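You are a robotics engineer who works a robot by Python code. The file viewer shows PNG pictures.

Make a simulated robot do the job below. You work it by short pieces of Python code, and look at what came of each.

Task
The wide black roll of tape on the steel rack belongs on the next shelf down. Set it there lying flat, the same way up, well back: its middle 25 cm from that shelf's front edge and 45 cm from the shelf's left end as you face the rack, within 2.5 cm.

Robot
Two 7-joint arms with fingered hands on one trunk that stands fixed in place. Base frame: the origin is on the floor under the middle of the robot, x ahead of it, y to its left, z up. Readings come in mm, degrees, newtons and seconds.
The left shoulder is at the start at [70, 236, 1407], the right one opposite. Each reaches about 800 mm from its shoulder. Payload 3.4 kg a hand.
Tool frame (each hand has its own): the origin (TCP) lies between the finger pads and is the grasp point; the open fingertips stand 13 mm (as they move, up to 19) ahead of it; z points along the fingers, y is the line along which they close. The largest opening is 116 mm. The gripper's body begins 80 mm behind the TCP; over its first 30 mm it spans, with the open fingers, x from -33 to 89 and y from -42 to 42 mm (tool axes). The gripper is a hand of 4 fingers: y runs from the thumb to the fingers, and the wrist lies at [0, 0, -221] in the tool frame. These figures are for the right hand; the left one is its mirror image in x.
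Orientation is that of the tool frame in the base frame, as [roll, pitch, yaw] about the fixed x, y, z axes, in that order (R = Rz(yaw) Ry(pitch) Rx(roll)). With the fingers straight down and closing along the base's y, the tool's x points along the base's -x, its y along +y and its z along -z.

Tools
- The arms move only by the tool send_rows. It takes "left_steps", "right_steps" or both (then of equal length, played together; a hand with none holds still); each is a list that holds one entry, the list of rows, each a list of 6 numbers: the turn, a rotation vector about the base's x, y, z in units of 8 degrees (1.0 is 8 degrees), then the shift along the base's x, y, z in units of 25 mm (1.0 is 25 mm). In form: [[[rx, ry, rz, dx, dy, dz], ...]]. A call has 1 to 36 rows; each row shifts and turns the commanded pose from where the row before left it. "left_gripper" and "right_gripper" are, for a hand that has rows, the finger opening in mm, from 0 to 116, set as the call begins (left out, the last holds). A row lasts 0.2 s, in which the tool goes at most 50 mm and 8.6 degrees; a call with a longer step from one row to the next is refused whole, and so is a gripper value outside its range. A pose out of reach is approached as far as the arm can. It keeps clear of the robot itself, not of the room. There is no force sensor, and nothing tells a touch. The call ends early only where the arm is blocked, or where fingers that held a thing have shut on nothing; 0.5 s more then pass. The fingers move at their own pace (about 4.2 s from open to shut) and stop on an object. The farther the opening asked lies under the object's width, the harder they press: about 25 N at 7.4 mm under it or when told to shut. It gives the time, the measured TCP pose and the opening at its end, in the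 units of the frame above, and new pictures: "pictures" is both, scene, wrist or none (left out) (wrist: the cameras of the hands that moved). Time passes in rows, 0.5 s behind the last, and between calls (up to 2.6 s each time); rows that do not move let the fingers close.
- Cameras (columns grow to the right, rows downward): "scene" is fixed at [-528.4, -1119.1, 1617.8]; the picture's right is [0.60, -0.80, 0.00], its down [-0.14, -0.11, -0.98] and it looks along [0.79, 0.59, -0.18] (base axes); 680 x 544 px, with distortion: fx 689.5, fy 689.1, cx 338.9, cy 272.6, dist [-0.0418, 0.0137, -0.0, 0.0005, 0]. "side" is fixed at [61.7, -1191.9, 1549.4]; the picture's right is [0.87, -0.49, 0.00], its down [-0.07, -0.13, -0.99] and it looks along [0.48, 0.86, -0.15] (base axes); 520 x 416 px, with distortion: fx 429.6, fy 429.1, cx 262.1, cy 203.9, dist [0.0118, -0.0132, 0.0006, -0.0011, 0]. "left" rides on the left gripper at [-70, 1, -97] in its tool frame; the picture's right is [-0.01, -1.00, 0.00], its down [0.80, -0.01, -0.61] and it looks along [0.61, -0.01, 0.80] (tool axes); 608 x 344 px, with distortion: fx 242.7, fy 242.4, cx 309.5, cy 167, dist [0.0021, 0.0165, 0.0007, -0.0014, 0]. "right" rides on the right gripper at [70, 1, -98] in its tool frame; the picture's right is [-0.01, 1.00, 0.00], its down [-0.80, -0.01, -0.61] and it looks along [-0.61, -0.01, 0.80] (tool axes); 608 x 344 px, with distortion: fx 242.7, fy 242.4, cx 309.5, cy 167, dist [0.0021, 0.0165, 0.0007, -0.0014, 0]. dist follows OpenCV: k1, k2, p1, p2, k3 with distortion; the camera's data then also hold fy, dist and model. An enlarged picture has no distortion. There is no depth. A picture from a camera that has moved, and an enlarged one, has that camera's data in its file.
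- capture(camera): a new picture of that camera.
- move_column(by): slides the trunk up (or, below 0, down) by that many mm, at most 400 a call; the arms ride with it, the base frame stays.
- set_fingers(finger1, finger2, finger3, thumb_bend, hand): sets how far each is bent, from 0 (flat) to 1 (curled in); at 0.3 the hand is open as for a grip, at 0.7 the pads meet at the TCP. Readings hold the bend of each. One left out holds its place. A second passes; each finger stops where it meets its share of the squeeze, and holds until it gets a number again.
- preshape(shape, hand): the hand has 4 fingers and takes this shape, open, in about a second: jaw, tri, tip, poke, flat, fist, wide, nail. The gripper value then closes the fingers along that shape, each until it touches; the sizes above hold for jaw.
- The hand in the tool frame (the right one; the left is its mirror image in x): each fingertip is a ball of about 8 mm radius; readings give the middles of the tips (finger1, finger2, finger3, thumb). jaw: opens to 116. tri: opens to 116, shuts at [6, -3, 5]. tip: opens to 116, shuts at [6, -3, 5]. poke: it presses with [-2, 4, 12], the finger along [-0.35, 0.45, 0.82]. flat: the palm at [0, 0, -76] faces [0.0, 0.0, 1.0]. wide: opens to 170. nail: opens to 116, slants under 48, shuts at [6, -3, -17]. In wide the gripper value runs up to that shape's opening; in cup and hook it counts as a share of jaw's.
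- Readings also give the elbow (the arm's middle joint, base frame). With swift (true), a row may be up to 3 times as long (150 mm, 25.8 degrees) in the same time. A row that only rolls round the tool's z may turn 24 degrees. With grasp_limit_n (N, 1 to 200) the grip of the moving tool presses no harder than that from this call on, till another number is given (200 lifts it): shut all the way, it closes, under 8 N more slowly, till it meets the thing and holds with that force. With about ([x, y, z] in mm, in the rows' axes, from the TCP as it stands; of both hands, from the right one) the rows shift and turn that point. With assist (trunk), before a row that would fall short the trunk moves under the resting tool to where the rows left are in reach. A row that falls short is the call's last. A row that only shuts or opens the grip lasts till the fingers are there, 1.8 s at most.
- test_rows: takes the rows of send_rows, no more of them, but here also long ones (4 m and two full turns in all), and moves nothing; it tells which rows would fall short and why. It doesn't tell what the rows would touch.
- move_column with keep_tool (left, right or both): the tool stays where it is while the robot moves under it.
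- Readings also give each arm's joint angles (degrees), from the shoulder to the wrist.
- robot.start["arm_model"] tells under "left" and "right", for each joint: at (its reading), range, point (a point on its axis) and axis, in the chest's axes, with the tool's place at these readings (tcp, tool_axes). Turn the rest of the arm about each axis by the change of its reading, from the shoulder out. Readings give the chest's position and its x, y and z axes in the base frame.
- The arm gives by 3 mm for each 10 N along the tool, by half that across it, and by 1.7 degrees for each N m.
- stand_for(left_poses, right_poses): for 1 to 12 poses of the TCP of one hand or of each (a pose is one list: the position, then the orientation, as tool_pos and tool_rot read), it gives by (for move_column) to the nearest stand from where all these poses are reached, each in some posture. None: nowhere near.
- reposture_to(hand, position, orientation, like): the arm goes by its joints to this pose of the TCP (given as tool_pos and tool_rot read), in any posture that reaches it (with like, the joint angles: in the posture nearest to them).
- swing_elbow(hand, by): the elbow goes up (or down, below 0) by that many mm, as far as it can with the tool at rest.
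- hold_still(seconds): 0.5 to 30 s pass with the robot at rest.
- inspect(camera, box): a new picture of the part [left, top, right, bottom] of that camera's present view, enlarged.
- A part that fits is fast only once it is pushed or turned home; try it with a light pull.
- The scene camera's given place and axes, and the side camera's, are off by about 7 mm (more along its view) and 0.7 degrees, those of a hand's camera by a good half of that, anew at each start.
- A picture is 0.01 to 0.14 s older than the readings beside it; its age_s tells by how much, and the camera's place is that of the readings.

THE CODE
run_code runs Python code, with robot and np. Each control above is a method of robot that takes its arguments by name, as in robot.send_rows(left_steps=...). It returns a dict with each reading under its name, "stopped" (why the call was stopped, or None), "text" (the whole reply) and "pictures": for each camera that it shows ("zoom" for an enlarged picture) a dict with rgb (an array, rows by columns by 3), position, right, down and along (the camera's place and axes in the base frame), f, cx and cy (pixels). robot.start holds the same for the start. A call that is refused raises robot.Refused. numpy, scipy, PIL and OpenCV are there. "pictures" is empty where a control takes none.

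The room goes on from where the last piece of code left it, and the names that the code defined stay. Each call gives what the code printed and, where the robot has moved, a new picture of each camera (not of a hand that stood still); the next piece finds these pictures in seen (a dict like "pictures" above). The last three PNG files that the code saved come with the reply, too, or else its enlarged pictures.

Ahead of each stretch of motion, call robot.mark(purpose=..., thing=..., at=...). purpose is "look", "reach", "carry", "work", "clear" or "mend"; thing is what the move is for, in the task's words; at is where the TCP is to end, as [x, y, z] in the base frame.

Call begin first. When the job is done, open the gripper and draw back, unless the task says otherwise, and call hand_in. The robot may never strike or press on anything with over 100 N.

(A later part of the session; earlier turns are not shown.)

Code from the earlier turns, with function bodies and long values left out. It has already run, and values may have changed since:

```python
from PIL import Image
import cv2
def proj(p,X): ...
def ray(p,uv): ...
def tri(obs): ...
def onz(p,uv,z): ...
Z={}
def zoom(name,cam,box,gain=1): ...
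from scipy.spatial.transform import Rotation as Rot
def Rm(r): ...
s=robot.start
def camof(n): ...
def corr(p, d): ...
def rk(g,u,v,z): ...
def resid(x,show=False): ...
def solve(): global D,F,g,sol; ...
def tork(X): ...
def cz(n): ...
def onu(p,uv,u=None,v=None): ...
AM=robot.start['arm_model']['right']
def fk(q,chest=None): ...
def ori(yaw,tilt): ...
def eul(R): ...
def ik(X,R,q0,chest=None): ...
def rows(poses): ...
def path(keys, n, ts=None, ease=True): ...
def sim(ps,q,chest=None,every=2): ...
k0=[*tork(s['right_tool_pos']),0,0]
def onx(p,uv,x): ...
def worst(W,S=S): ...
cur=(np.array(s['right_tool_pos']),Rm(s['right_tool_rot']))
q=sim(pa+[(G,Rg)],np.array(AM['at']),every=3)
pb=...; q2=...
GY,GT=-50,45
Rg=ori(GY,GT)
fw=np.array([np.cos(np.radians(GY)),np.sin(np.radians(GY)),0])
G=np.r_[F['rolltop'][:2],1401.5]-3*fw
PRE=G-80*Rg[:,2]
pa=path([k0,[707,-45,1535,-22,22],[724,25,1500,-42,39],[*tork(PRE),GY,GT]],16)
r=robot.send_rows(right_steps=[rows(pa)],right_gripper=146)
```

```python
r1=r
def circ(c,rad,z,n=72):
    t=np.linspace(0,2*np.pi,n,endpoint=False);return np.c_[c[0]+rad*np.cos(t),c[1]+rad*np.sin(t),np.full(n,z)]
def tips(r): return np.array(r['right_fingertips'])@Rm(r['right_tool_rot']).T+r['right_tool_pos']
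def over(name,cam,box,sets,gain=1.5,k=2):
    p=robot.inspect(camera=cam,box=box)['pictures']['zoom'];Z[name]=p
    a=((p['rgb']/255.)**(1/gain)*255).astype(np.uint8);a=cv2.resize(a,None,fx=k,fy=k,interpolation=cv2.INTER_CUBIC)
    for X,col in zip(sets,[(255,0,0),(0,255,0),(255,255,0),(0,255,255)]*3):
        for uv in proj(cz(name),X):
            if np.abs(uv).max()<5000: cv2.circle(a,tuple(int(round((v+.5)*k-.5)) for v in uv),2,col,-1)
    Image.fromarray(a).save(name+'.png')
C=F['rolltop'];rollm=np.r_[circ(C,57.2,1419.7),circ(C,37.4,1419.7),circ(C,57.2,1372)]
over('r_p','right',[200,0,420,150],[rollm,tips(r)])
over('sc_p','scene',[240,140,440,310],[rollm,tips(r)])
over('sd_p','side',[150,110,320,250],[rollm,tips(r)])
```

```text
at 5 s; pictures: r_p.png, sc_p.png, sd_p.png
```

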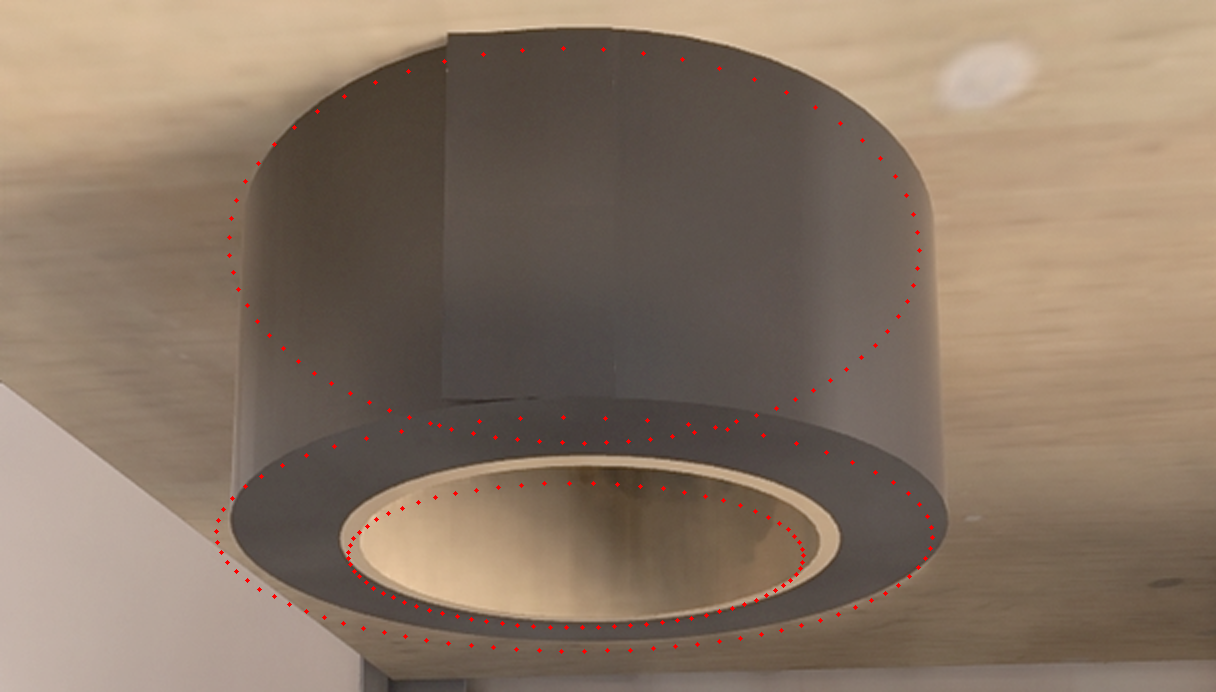

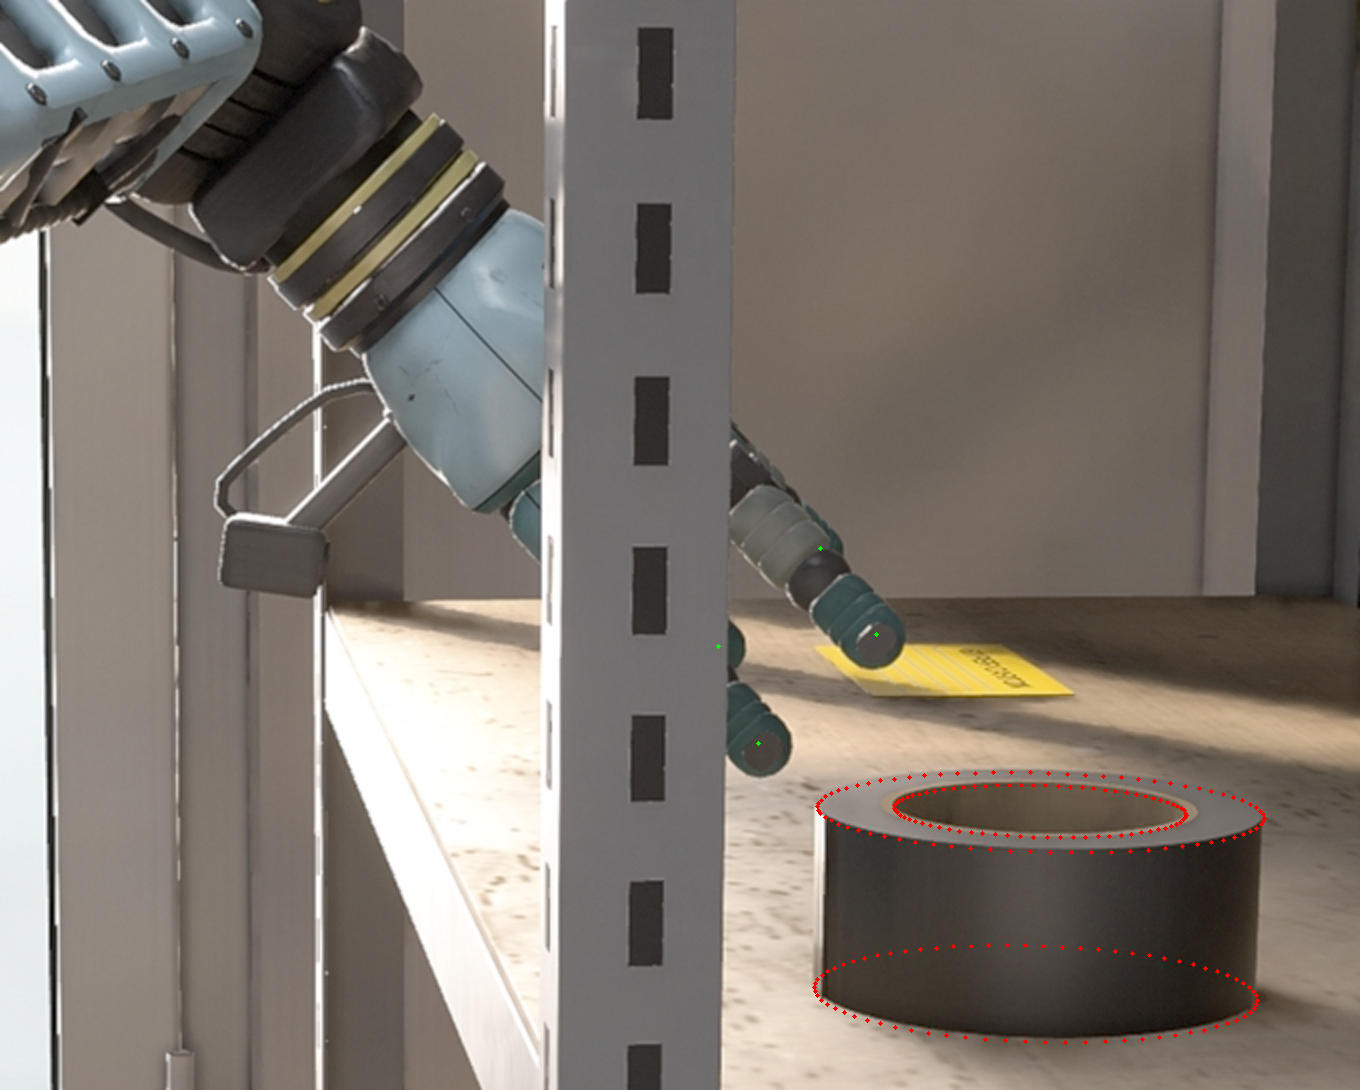

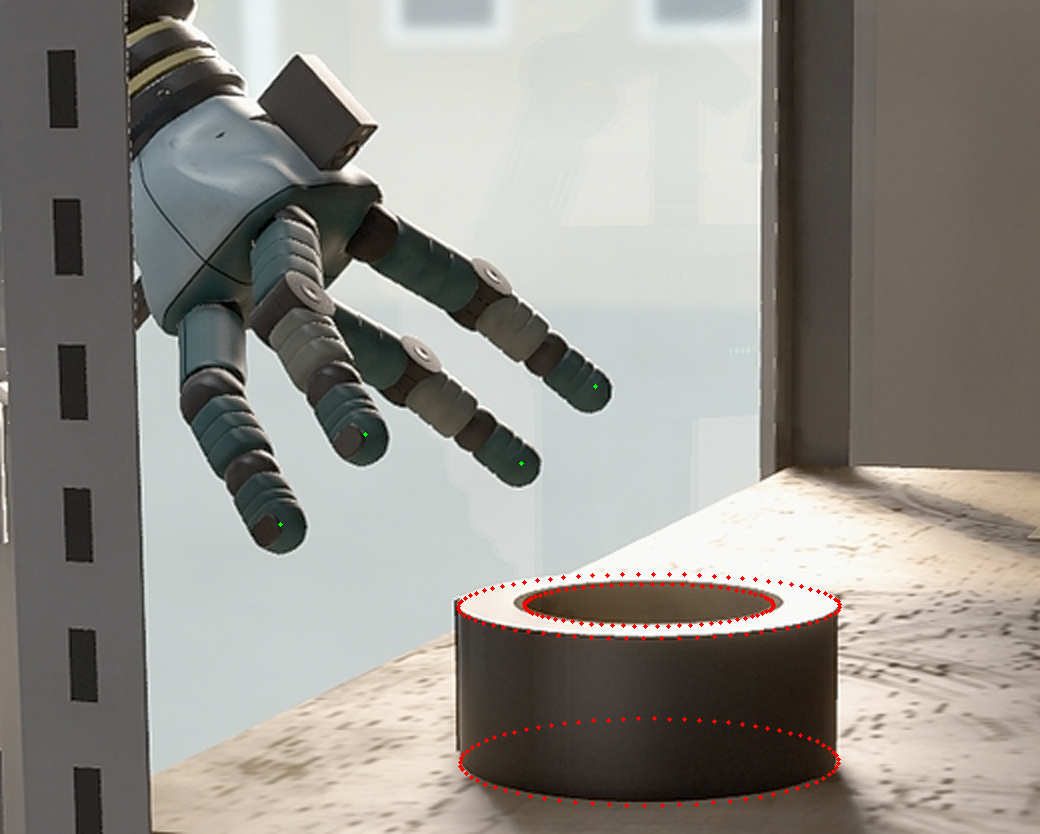

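```python
rc=robot.capture(camera='side');print(rc['text'])
cmd=pa[-1]
G2=G+Rg[:,1]*1.0
Rg2=ori(-48,45)
def lin(a,b,n):
    t=np.linspace(0,1,n+1);t=.35*t+.65*(1-np.cos(np.pi*t))/2
    w=Rot.from_matrix(b[1]@a[1].T).as_rotvec()
    return [(a[0]+(b[0]-a[0])*k,Rot.from_rotvec(w*k).as_matrix()@a[1]) for k in t]
pg=lin(cmd,(G2,Rg2),7)
q=sim(pg,np.array(r1['right_joint angles']))
print(robot.test_rows(right_steps=[rows(pg)])['text'])
pb=path([[*tork(G2),-48,GT],[760,128,1428,-46,GT],[680,15,1445,-29,GT],[600,-95,1445,-10,GT]],18)
print(robot.test_rows(right_steps=[rows(pg+pb[1:])])['text'])
print(np.array(r1['right_fingertips'])@Rg2.T+G2)
```

```text
taken
0 tcp [ 759.   75. 1458.] wr [ 746.  -81. 1615.] el [1012. -220. 1564.] q [ 35. 130.  -8. 124. -88.  81. 162.] 0.0
2 tcp [ 760.   88. 1445.] wr [ 748.  -68. 1602.] el [1012. -214. 1560.] q [ 35. 128. -11. 124. -90.  79. 162.] 0.0
4 tcp [ 762.  109. 1424.] wr [ 751.  -47. 1581.] el [1011. -204. 1553.] q [ 34. 126. -15. 123. -95.  75. 162.] 0.0
6 tcp [ 763.  127. 1406.] wr [ 754.  -29. 1563.] el [1010. -195. 1548.] q [ 32. 125. -18. 122. -98.  72. 162.] 0.0
7 tcp [ 763.  132. 1402.] wr [ 755.  -25. 1558.] el [1009. -193. 1546.] q [ 32. 124. -19. 121. -99.  71. 162.] 0.0
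every row is in reach
right fingertips at the last pose, as now bent (base frame): [[467.0, -454.0, 1393.0], [485.0, -474.0, 1420.0], [365.0, -582.0, 1420.0], [347.0, -562.0, 1393.0]]
every row is in reach
right fingertips at the last pose, as now bent (base frame): [[371.0, -162.0, 1437.0], [397.0, -167.0, 1464.0], [369.0, -326.0, 1464.0], [343.0, -322.0, 1437.0]]
[[ 467.44 -456.59 1391.74]
 [ 485.75 -476.92 1418.68]
 [ 364.77 -585.57 1418.33]
 [ 346.9  -564.83 1391.95]]
at 5 s; pictures: scene, side
```

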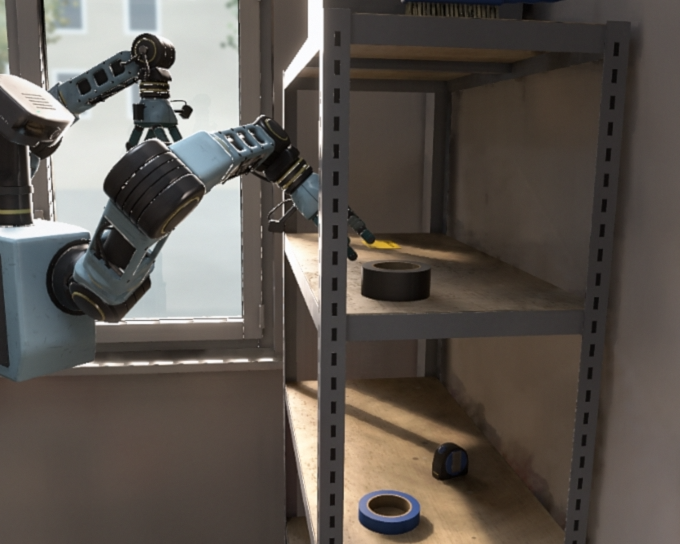

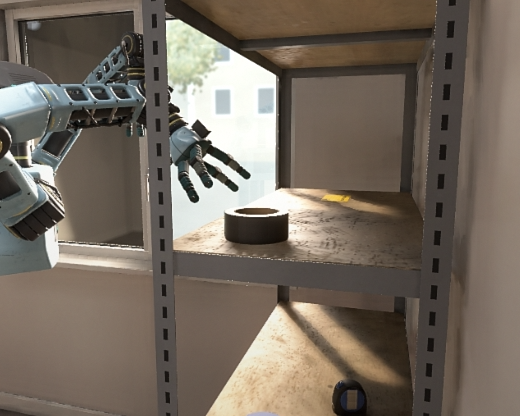

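```python
def meas(r): return (np.array(r['right_tool_pos']),Rm(r['right_tool_rot']))
pg=lin((meas(r1)[0],cmd[1]),(G2,Rg2),7)
r=robot.send_rows(right_steps=[rows(pg)],right_gripper=138);print(r['text']);r2=r
print(G2,tork(r['right_elbow']),tips(r))
over('sc_q','scene',[290,190,450,320],[rollm,tips(r)])
over('sd_q','side',[170,150,310,260],[rollm,tips(r)])
```

```text
time_s: 7.3
left_tool_pos: [349.0, -10.1, 1565.8]
left_tool_rot: [179.9, -0.1, -179.9]
left_width: 116.0
left_shape: jaw
left_bend: [0.3, 0.3, 0.3, 0.3]
left_fingertips: [[-18.4, 65.9, 4.6], [18.7, 66.1, 6.2], [19.0, -66.4, 4.7], [-19.3, -66.4, 3.9]]
left_joint angles: [147.5, 4.0, -95.9, 59.8, -36.7, 115.2, -24.6]
left_elbow: [221.6, 225.0, 1635.5]
right_tool_pos: [420.2, -521.1, 1401.4]
right_tool_rot: [180.0, 44.8, 131.9]
right_width: 137.4
right_shape: wide
right_bend: [0.19, 0.19, 0.19, 0.31]
right_fingertips: [[19.4, 76.4, -1.9], [-18.9, 76.9, -1.9], [-19.5, -76.4, -1.3], [18.9, -76.0, -2.4]]
right_joint angles: [32.0, 124.3, -18.1, 121.8, -98.3, 72.0, 161.9]
right_elbow: [13.4, -465.5, 1548.2]
right joints allow a turn about the tool's z of: [10.0, -330.0]
trunk travel left (down, up): [-914.0, 26.0]
chest position: [1.7, -1.7, 1407.2]
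chest axes: [[1.0, 0.0, -0.0017], [0.0, 1.0, 0.0017], [0.0017, -0.0017, 1.0]]
[ 418.6 -523.4 1401.5] [1008.9  -195.62 1548.2 ] [[ 466.98 -458.84 1389.08]
 [ 485.5  -478.73 1416.07]
 [ 371.96 -581.74 1416.06]
 [ 353.55 -560.61 1389.79]]
at 7 s; pictures: scene, right, side, sc_q.png, sd_q.png
```

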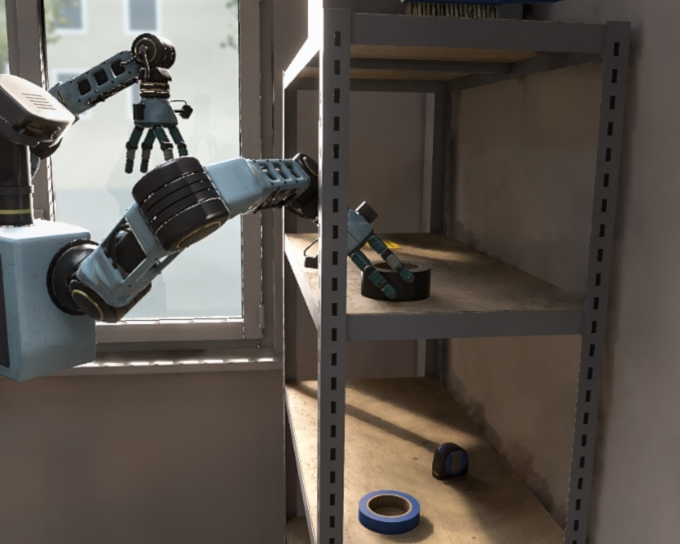

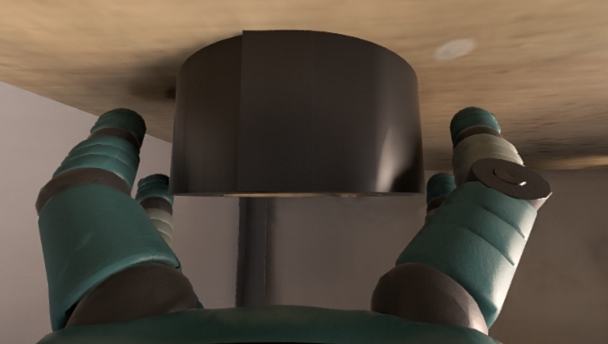

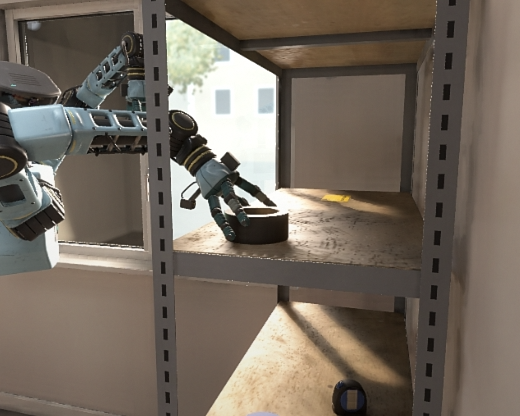

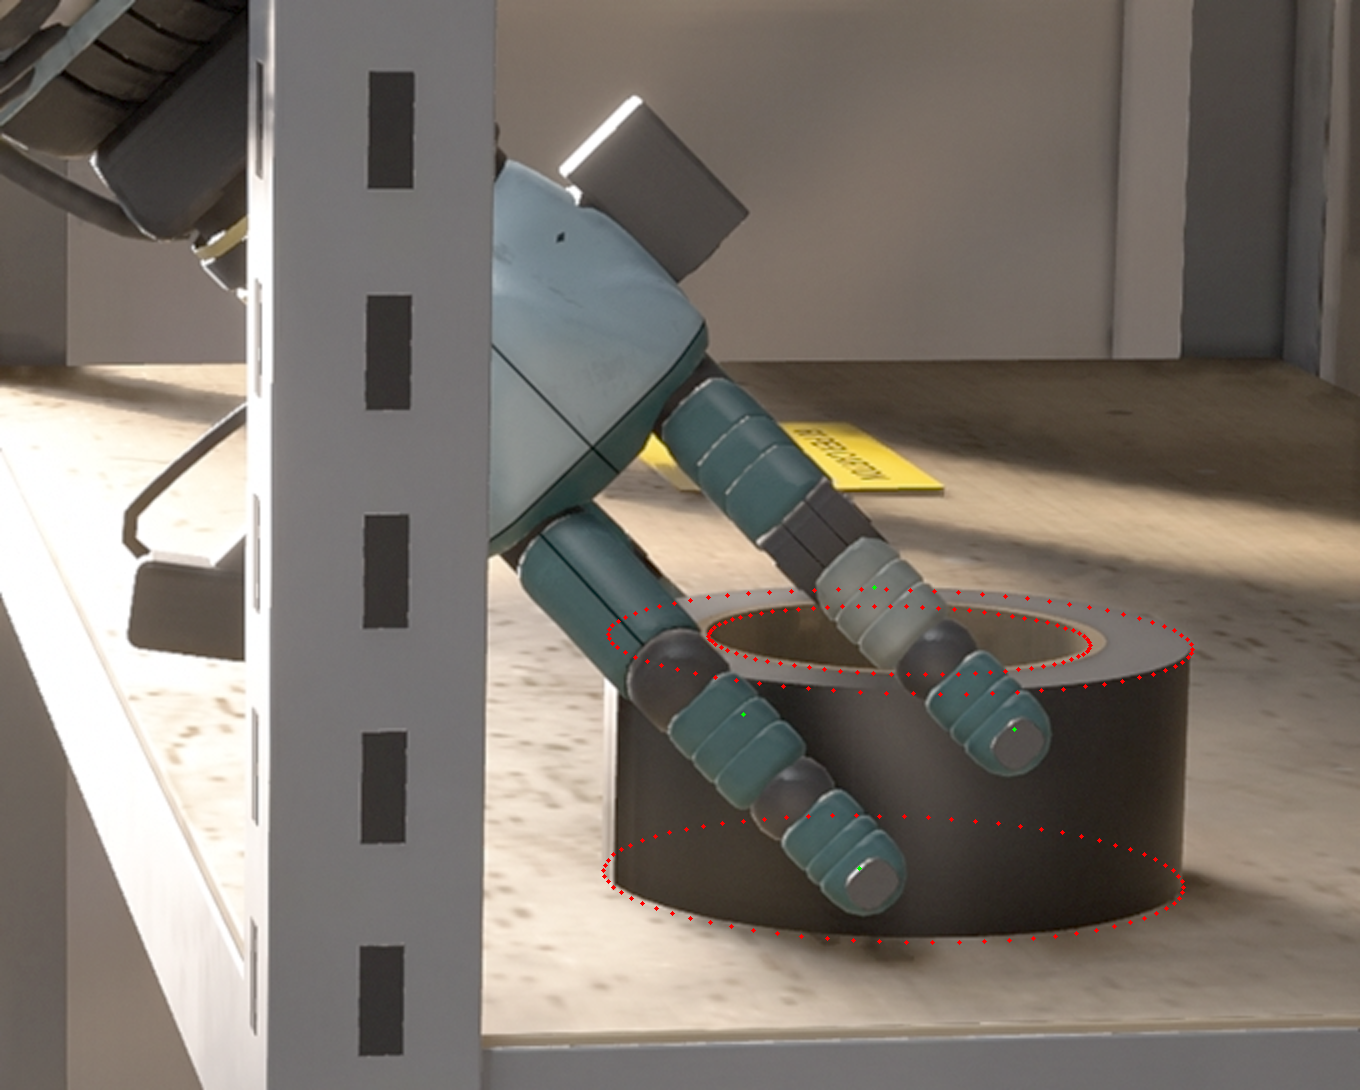

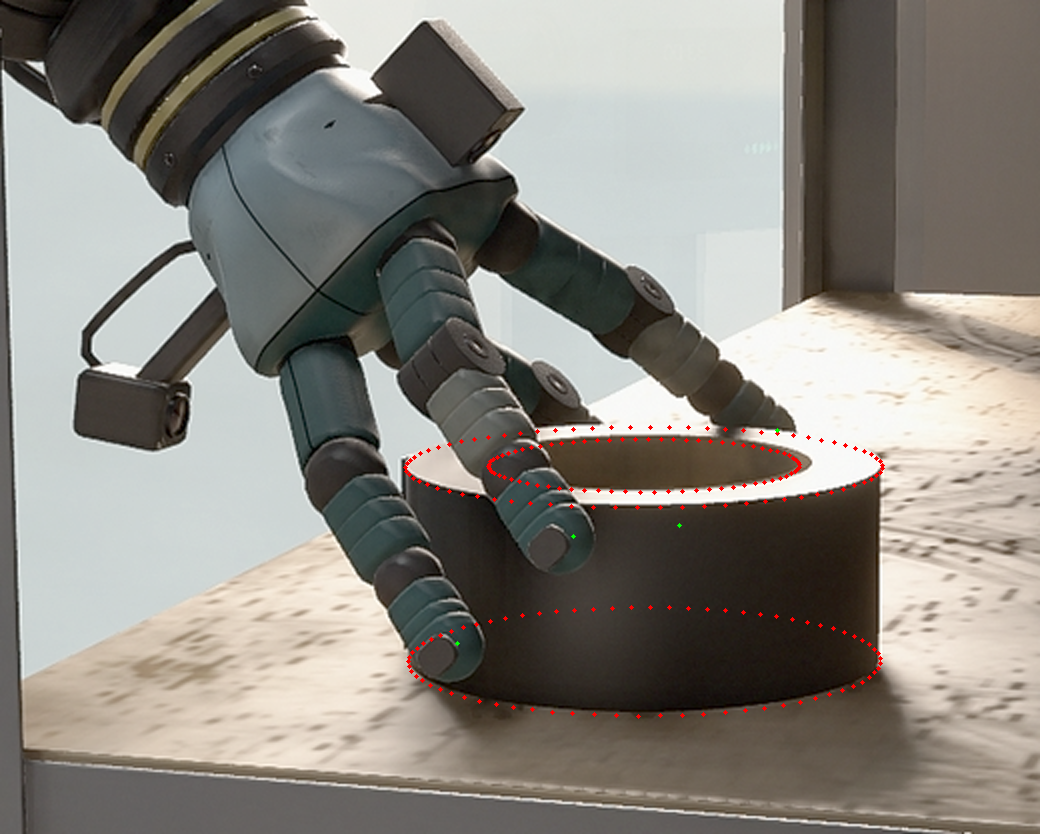

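```python
r=robot.send_rows(right_steps=[[[0,0,0,0,0,0]]],right_gripper=90);print(r['text']);r3=r
print(tips(r))
over('sc_q','scene',[290,190,450,320],[rollm,tips(r)])
over('sd_q','side',[170,150,310,260],[rollm,tips(r)])
```

```text
time_s: 8.5
left_tool_pos: [348.7, -9.6, 1565.9]
left_tool_rot: [179.9, -0.1, -179.9]
left_width: 116.0
left_shape: jaw
left_bend: [0.3, 0.3, 0.3, 0.3]
left_fingertips: [[-18.4, 65.9, 4.6], [18.7, 66.1, 6.2], [19.0, -66.4, 4.7], [-19.3, -66.4, 3.9]]
left_joint angles: [147.5, 3.9, -96.0, 59.7, -36.7, 115.2, -24.6]
left_elbow: [217.5, 226.0, 1636.1]
right_tool_pos: [418.8, -521.0, 1401.4]
right_tool_rot: [179.8, 44.8, 131.8]
right_width: 107.3
right_shape: wide
right_bend: [0.33, 0.33, 0.33, 0.34]
right_fingertips: [[19.5, 61.1, 5.4], [-18.7, 62.0, 4.6], [-18.8, -62.2, 4.5], [19.5, -60.0, 4.6]]
right_joint angles: [32.2, 124.3, -18.2, 121.7, -98.2, 72.0, 161.7]
right_elbow: [13.4, -465.5, 1548.2]
right joints allow a turn about the tool's z of: [10.0, -330.0]
trunk travel left (down, up): [-914.0, 26.0]
chest position: [2.3, -0.3, 1408.1]
chest axes: [[1.0, 0.0, -0.0013], [0.0, 1.0, 0.0012], [0.0013, -0.0012, 1.0]]
[[ 457.58 -472.67 1383.98]
 [ 475.93 -491.86 1411.47]
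 [ 383.55 -574.87 1411.3 ]
 [ 367.12 -553.19 1384.25]]
at 9 s; pictures: scene, right, side, sc_q.png, sd_q.png
```

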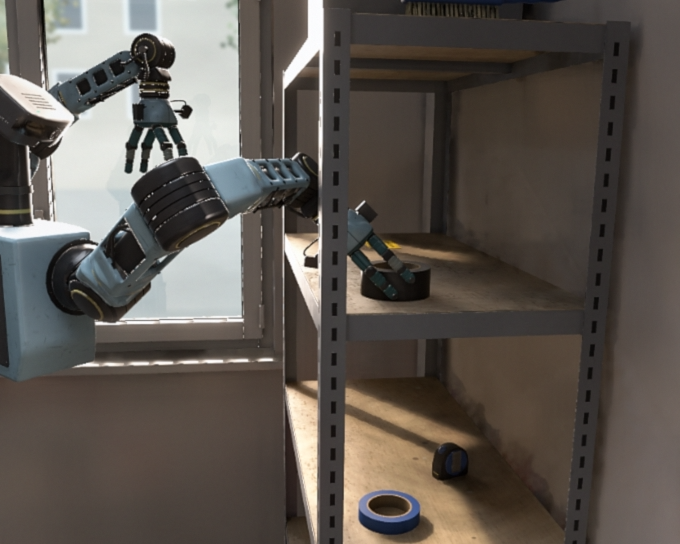

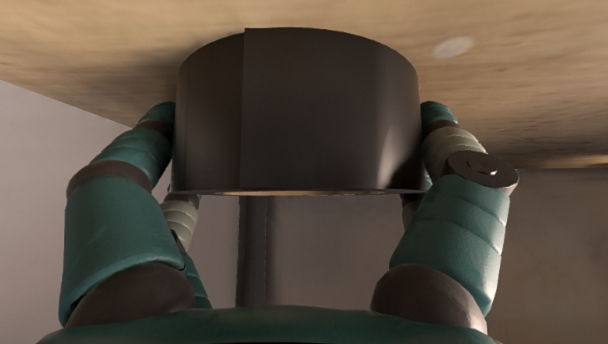

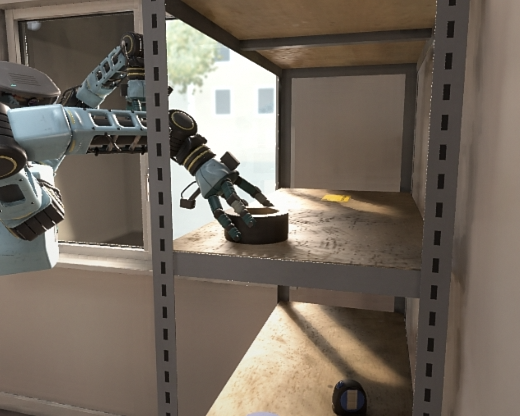

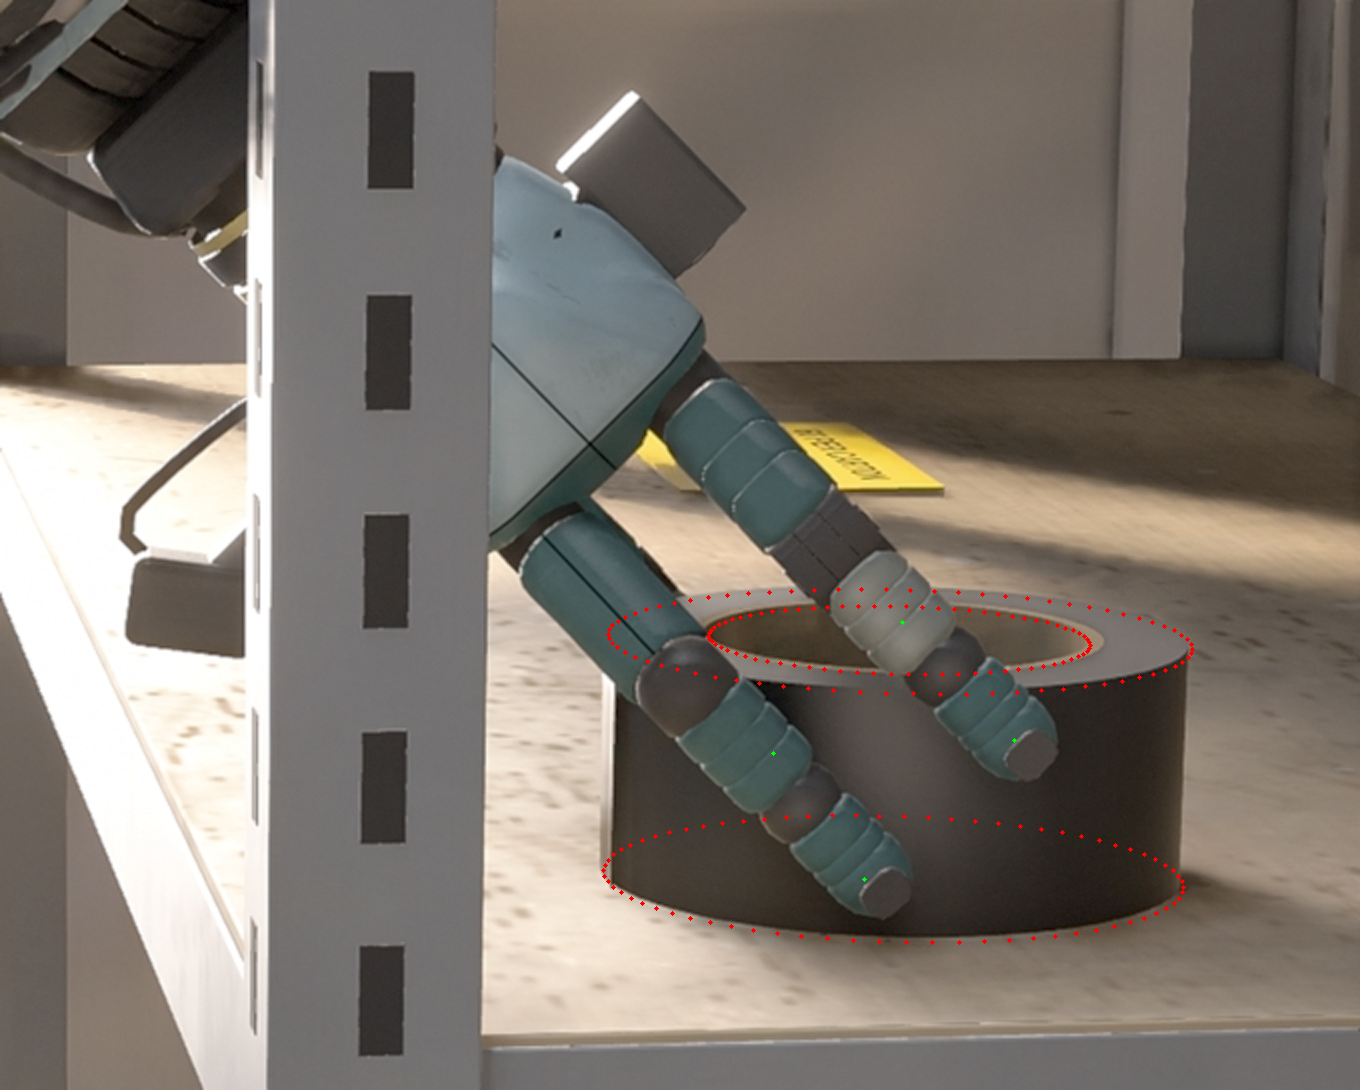

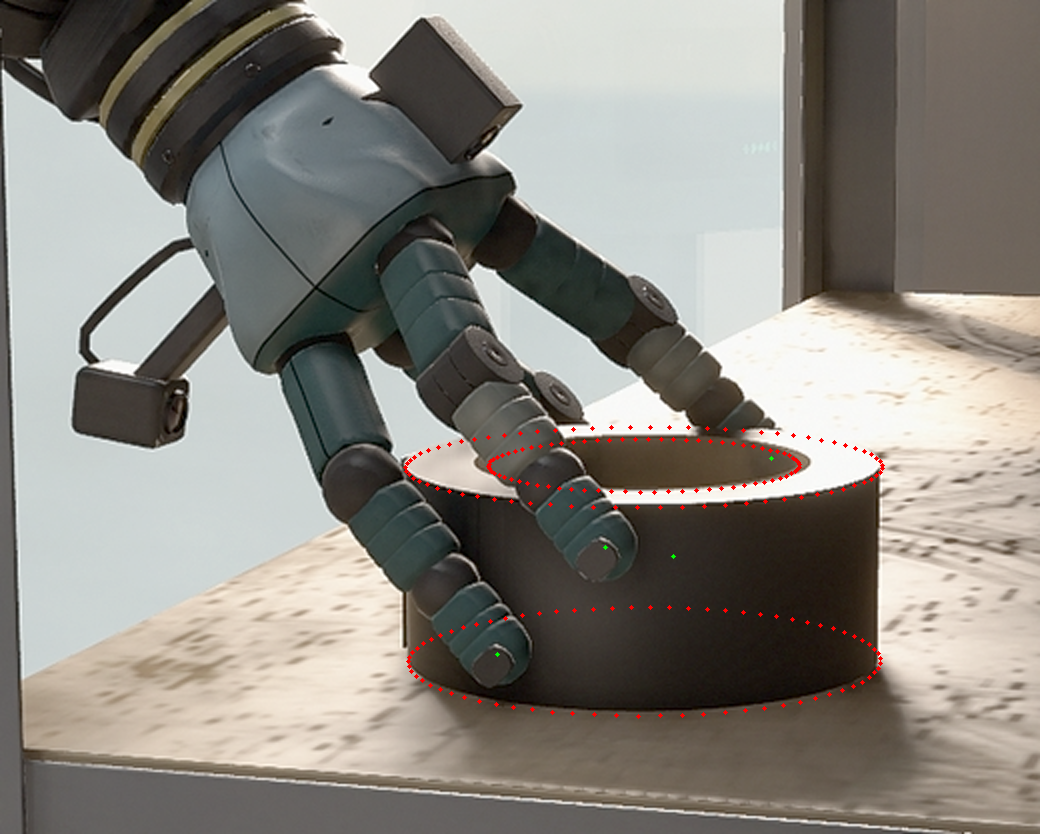

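```python
TG=rk(g,448,248,g[6])
robot.mark(purpose='carry',thing='wide black roll of tape',at=[float(TG[0]-4),float(TG[1]+1),980.])
X3,R3=meas(r3)
roll_tool=(rollm-X3)@R3
LIFT=[758,122,1433,-46,45]
pl=path([[*tork(meas(r2)[0]),-48,45],[760,131,1416,-48,45],LIFT],5)
r=robot.send_rows(right_steps=[rows(pl)]);print(r['text']);r4=r
def rm(r):
    X,R=meas(r);return roll_tool@R.T+X
over('sc_q','scene',[290,190,450,320],[rm(r),tips(r)])
over('sd_q','side',[170,150,310,260],[rm(r),tips(r)])
```

```text
time_s: 10.1
left_tool_pos: [349.2, -10.2, 1565.8]
left_tool_rot: [179.9, -0.1, -179.9]
left_width: 116.0
left_shape: jaw
left_bend: [0.3, 0.3, 0.3, 0.3]
left_fingertips: [[-18.4, 65.9, 4.6], [18.7, 66.1, 6.2], [19.0, -66.4, 4.7], [-19.3, -66.4, 3.9]]
left_joint angles: [147.5, 4.0, -95.9, 59.8, -36.7, 115.2, -24.6]
left_elbow: [218.7, 226.9, 1639.0]
right_tool_pos: [414.8, -513.4, 1432.2]
right_tool_rot: [180.0, 44.8, 134.0]
right_width: 107.4
right_shape: wide
right_bend: [0.33, 0.33, 0.33, 0.34]
right_fingertips: [[19.5, 61.1, 5.4], [-18.7, 62.0, 4.6], [-18.8, -62.2, 4.5], [19.5, -60.0, 4.6]]
right_joint angles: [33.8, 125.1, -14.2, 120.0, -93.7, 74.7, 156.7]
right_elbow: [11.2, -464.8, 1548.1]
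right joints allow a turn about the tool's z of: [10.0, -320.0]
trunk travel left (down, up): [-914.0, 26.0]
chest position: [1.6, -2.8, 1407.4]
chest axes: [[1.0, 0.0, -0.0018], [0.0, 1.0, 0.0018], [0.0018, -0.0018, 1.0]]
at 10 s; pictures: scene, right, side, sc_q.png, sd_q.png
```

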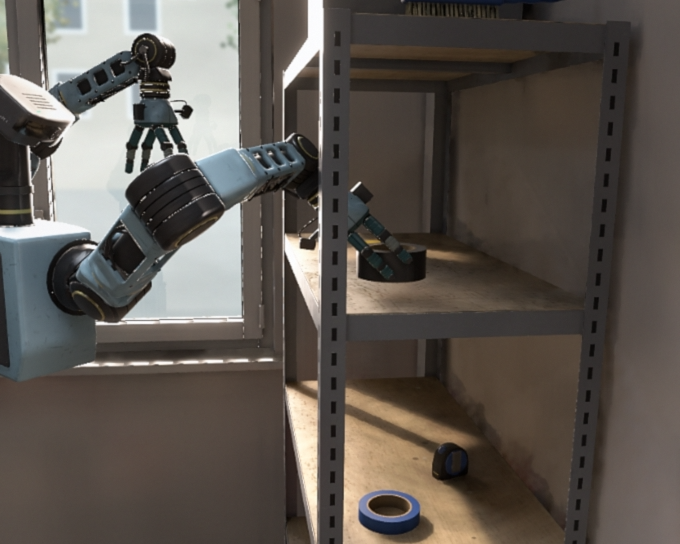

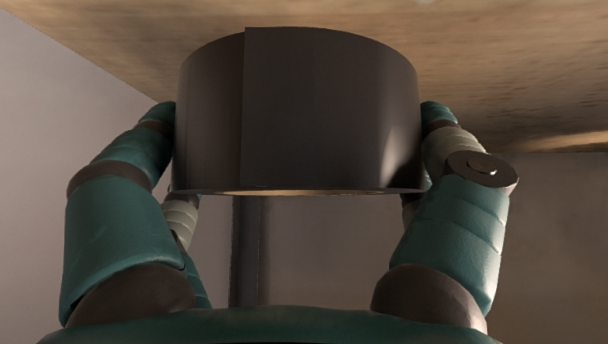

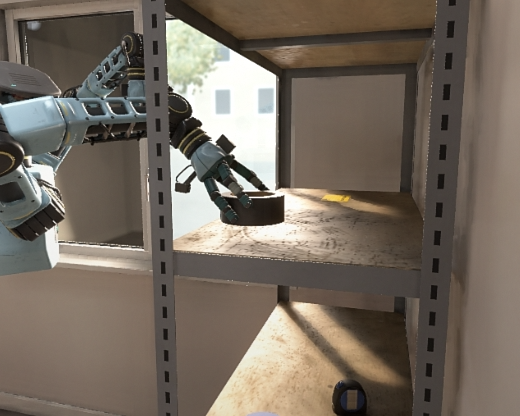

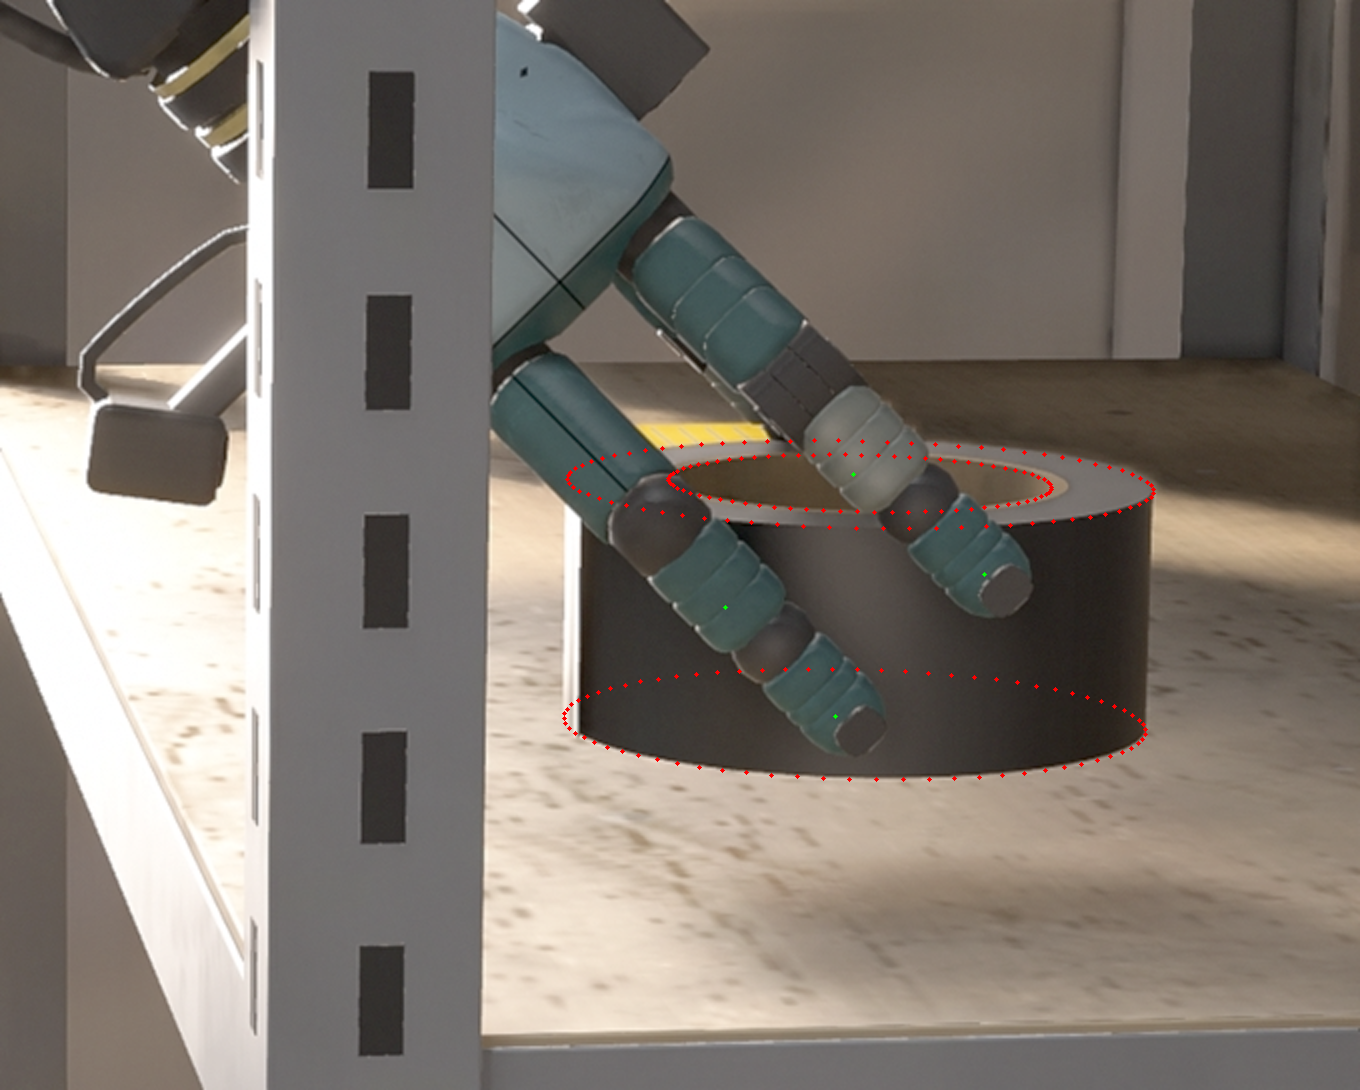

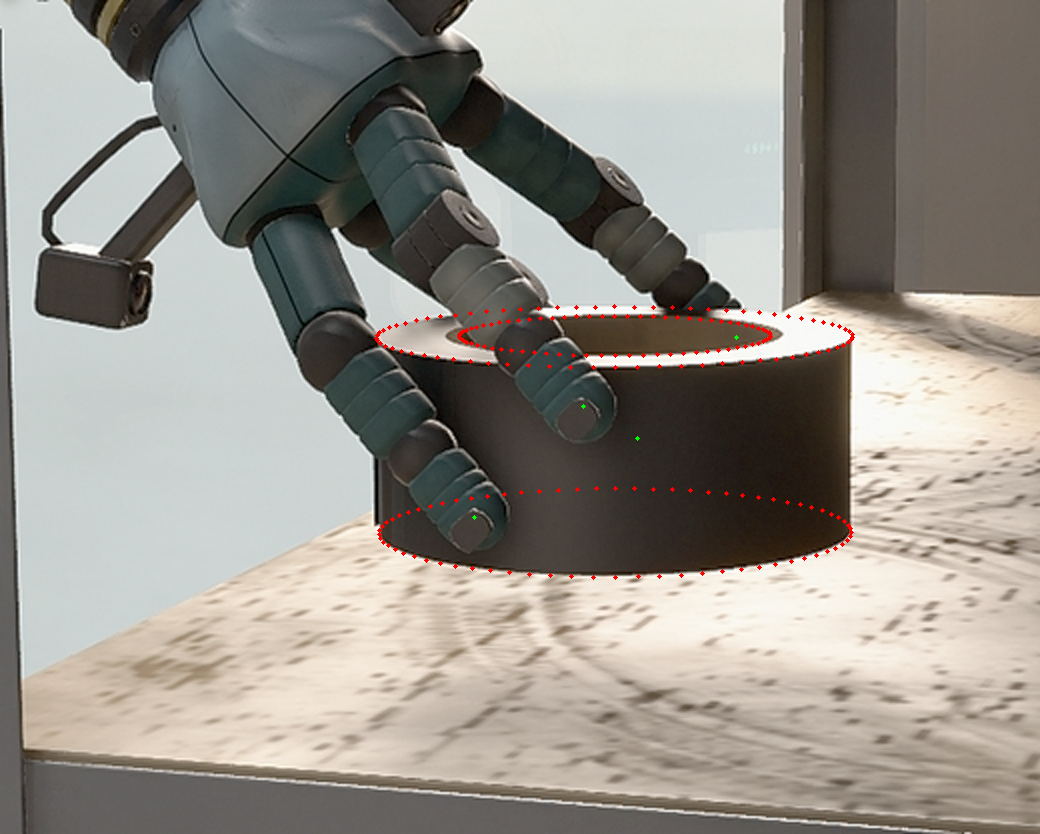

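```python
OUT=[600,-97,1445,-10,45]
pb=path([LIFT,[682,15,1443,-29,45],OUT],14)
t=robot.test_rows(right_steps=[rows(pb)])['text'];print(t)
assert 'every row' in t
r=robot.send_rows(right_steps=[rows(pb)]);print(r['text']);r5=r
print(tork(r['right_tool_pos']),tork(rm(r))[:,1].max(),tork(tips(r)),tork(r['right_elbow']))
for dz in [-340,-370,-400]:
    ch=np.array(s['chest position'])+[0,0,dz]
    pc=path([[600,-97,1445+dz,-10,45],[545,25,1030,-12,45],[452,238,1003,-15,45],[450,243,980,-15,45]],12)
    sim(pc,np.array(r['right_joint angles']),ch,4)
    print(dz,robot.test_rows(right_steps=[rows(pc)])['text'])
```

```text
every row is in reach
right fingertips at the last pose, as now bent (base frame): [[373.0, -185.0, 1428.0], [400.0, -189.0, 1455.0], [378.0, -311.0, 1454.0], [352.0, -304.0, 1428.0]]
time_s: 13.4
left_tool_pos: [349.1, -9.8, 1565.7]
left_tool_rot: [179.9, -0.1, -179.9]
left_width: 116.0
left_shape: jaw
left_bend: [0.3, 0.3, 0.3, 0.3]
left_fingertips: [[-18.4, 65.9, 4.6], [18.7, 66.1, 6.2], [19.0, -66.4, 4.7], [-19.3, -66.4, 3.9]]
left_joint angles: [147.4, 3.8, -96.0, 59.6, -36.7, 115.2, -24.6]
left_elbow: [219.6, 224.1, 1638.0]
right_tool_pos: [370.7, -245.8, 1445.6]
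right_tool_rot: [-179.5, 45.0, 170.1]
right_width: 107.6
right_shape: wide
right_bend: [0.33, 0.32, 0.33, 0.34]
right_fingertips: [[19.5, 61.1, 5.4], [-19.1, 62.0, 4.4], [-19.0, -61.2, 4.8], [19.3, -59.6, 4.4]]
right_joint angles: [26.9, 128.3, 23.9, 141.9, -68.5, 69.8, 158.4]
right_elbow: [13.6, -444.4, 1577.9]
right joints allow a turn about the tool's z of: [20.0, -330.0]
trunk travel left (down, up): [-914.0, 26.0]
chest position: [2.1, -1.5, 1407.8]
chest axes: [[1.0, 0.0, -0.0016], [0.0, 1.0, 0.0009], [0.0016, -0.0009, 1.0]]
[ 600.86  -98.5  1445.6 ] -35.700339967727295 [[ 556.44 -141.48 1427.62]
 [ 540.4  -120.25 1455.61]
 [ 641.48  -49.81 1456.02]
 [ 655.9   -73.11 1429.21]] [ 993.85 -210.4  1577.9 ]
0 tcp [ 600.  -97. 1105.] wr [ 690. -225. 1262.] el [ 994. -210. 1239.] q [ 26. 128.  23. 142. -69.  69. 158.] 0.0
4 tcp [ 559.   -7. 1041.] wr [ 646. -138. 1198.] el [ 943. -170. 1256.] q [  6. 131.  15. 135. -91.  54. 164.] 0.0
8 tcp [ 479.  175. 1017.] wr [ 559.   40. 1173.] el [ 821. -103. 1238.] q [-33. 141.  25.  90. -85.  41. 146.] 0.0
12 tcp [450. 243. 980.] wr [ 528.  107. 1137.] el [ 764.  -77. 1193.] q [-52. 146.  32.  67. -77.  38. 134.] 0.0
-340 every row is in reach
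right fingertips at the last pose, as now bent (base frame): [[725.0, -320.0, 1303.0], [751.0, -325.0, 1330.0], [719.0, -445.0, 1329.0], [694.0, -436.0, 1303.0]]
0 tcp [ 600.  -97. 1075.] wr [ 690. -225. 1232.] el [ 994. -210. 1209.] q [ 26. 128.  23. 142. -69.  69. 158.] 0.0
4 tcp [ 557.   -1. 1036.] wr [ 643. -132. 1193.] el [ 943. -174. 1229.] q [  6. 132.  18. 131. -85.  56. 159.] 0.0
8 tcp [ 477.  179. 1017.] wr [ 557.   44. 1173.] el [ 819. -107. 1214.] q [-32. 142.  27.  86. -80.  44. 141.] 0.0
12 tcp [450. 243. 980.] wr [ 528.  107. 1137.] el [ 765.  -82. 1172.] q [-50. 147.  33.  65. -74.  41. 130.] 0.0
-370 every row is in reach
right fingertips at the last pose, as now bent (base frame): [[725.0, -320.0, 1333.0], [751.0, -325.0, 1360.0], [719.0, -445.0, 1360.0], [694.0, -436.0, 1333.0]]
0 tcp [ 600.  -97. 1045.] wr [ 690. -225. 1202.] el [ 994. -210. 1179.] q [ 26. 128.  23. 142. -69.  69. 158.] 0.0
4 tcp [ 555.    2. 1033.] wr [ 641. -129. 1189.] el [ 942. -178. 1203.] q [  7. 133.  20. 127. -80.  58. 155.] 0.0
8 tcp [ 476.  181. 1018.] wr [ 556.   46. 1175.] el [ 817. -112. 1189.] q [-31. 143.  29.  82. -75.  47. 136.] 0.0
12 tcp [450. 243. 980.] wr [ 528.  107. 1137.] el [ 765.  -84. 1146.] q [-49. 147.  36.  62. -72.  45. 126.] 0.0
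-400 every row is in reach
right fingertips at the last pose, as now bent (base frame): [[725.0, -320.0, 1363.0], [751.0, -325.0, 1390.0], [719.0, -445.0, 1389.0], [694.0, -436.0, 1363.0]]
at 13 s; pictures: scene, right, side
```

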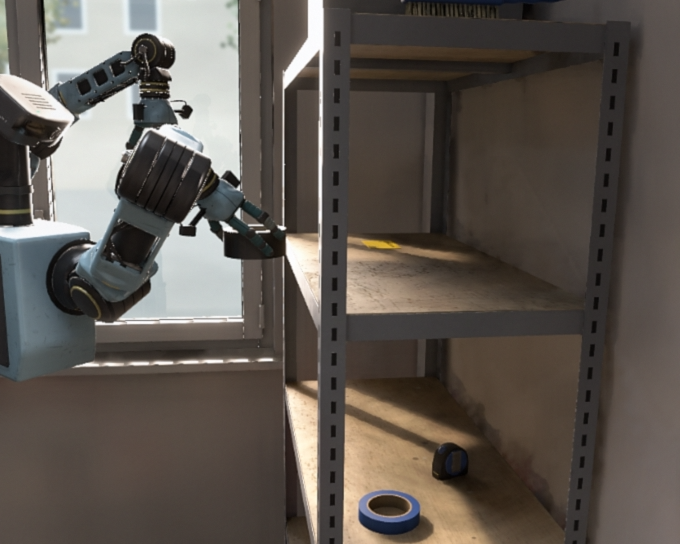

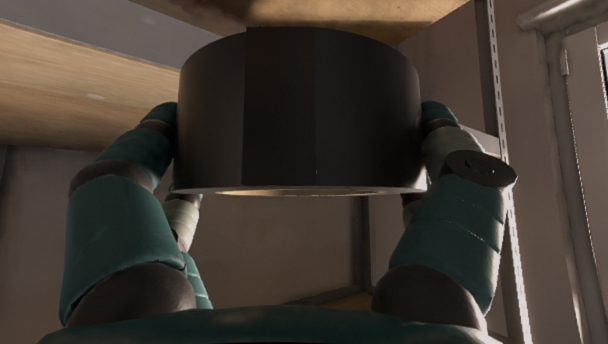

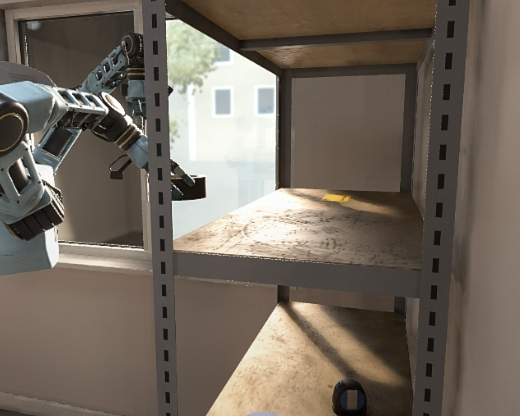

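```python
im5=seen['right']['rgb'].copy()
r=robot.move_column(by=-390);print(r['text']);r6=r
over('sc_q','scene',[170,390,330,520],[rm(r),tips(r)])
over('r_q','right',[130,10,470,215],[rm(r),tips(r)],gain=1.8)
print(tork(r['right_tool_pos']))
```

```text
time_s: 18.6
left_tool_pos: [347.8, -9.0, 1175.7]
left_tool_rot: [179.9, -0.1, -179.9]
left_width: 116.0
left_shape: jaw
left_bend: [0.3, 0.3, 0.3, 0.3]
left_fingertips: [[-18.4, 65.9, 4.6], [18.7, 66.1, 6.2], [19.0, -66.4, 4.7], [-19.3, -66.4, 3.9]]
left_joint angles: [147.6, 3.6, -96.0, 59.2, -36.6, 115.5, -24.8]
left_elbow: [219.4, 222.9, 1245.6]
right_tool_pos: [371.3, -247.3, 1055.6]
right_tool_rot: [-179.7, 45.0, 170.0]
right_width: 107.7
right_shape: wide
right_bend: [0.33, 0.32, 0.33, 0.34]
right_fingertips: [[19.1, 61.0, 6.2], [-19.1, 62.0, 4.4], [-19.0, -61.2, 4.8], [19.3, -59.6, 4.4]]
right_joint angles: [26.8, 128.2, 24.1, 141.7, -68.4, 69.9, 158.2]
right_elbow: [13.0, -443.0, 1189.0]
trunk travel left (down, up): [-524.0, 416.0]
chest position: [1.2, -1.8, 1016.5]
chest axes: [[1.0, 0.0, -0.0016], [0.0, 1.0, 0.0012], [0.0016, -0.0012, 1.0]]
[ 601.49  -97.02 1055.6 ]
at 19 s; pictures: scene, right, left, side, sc_q.png, r_q.png
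```

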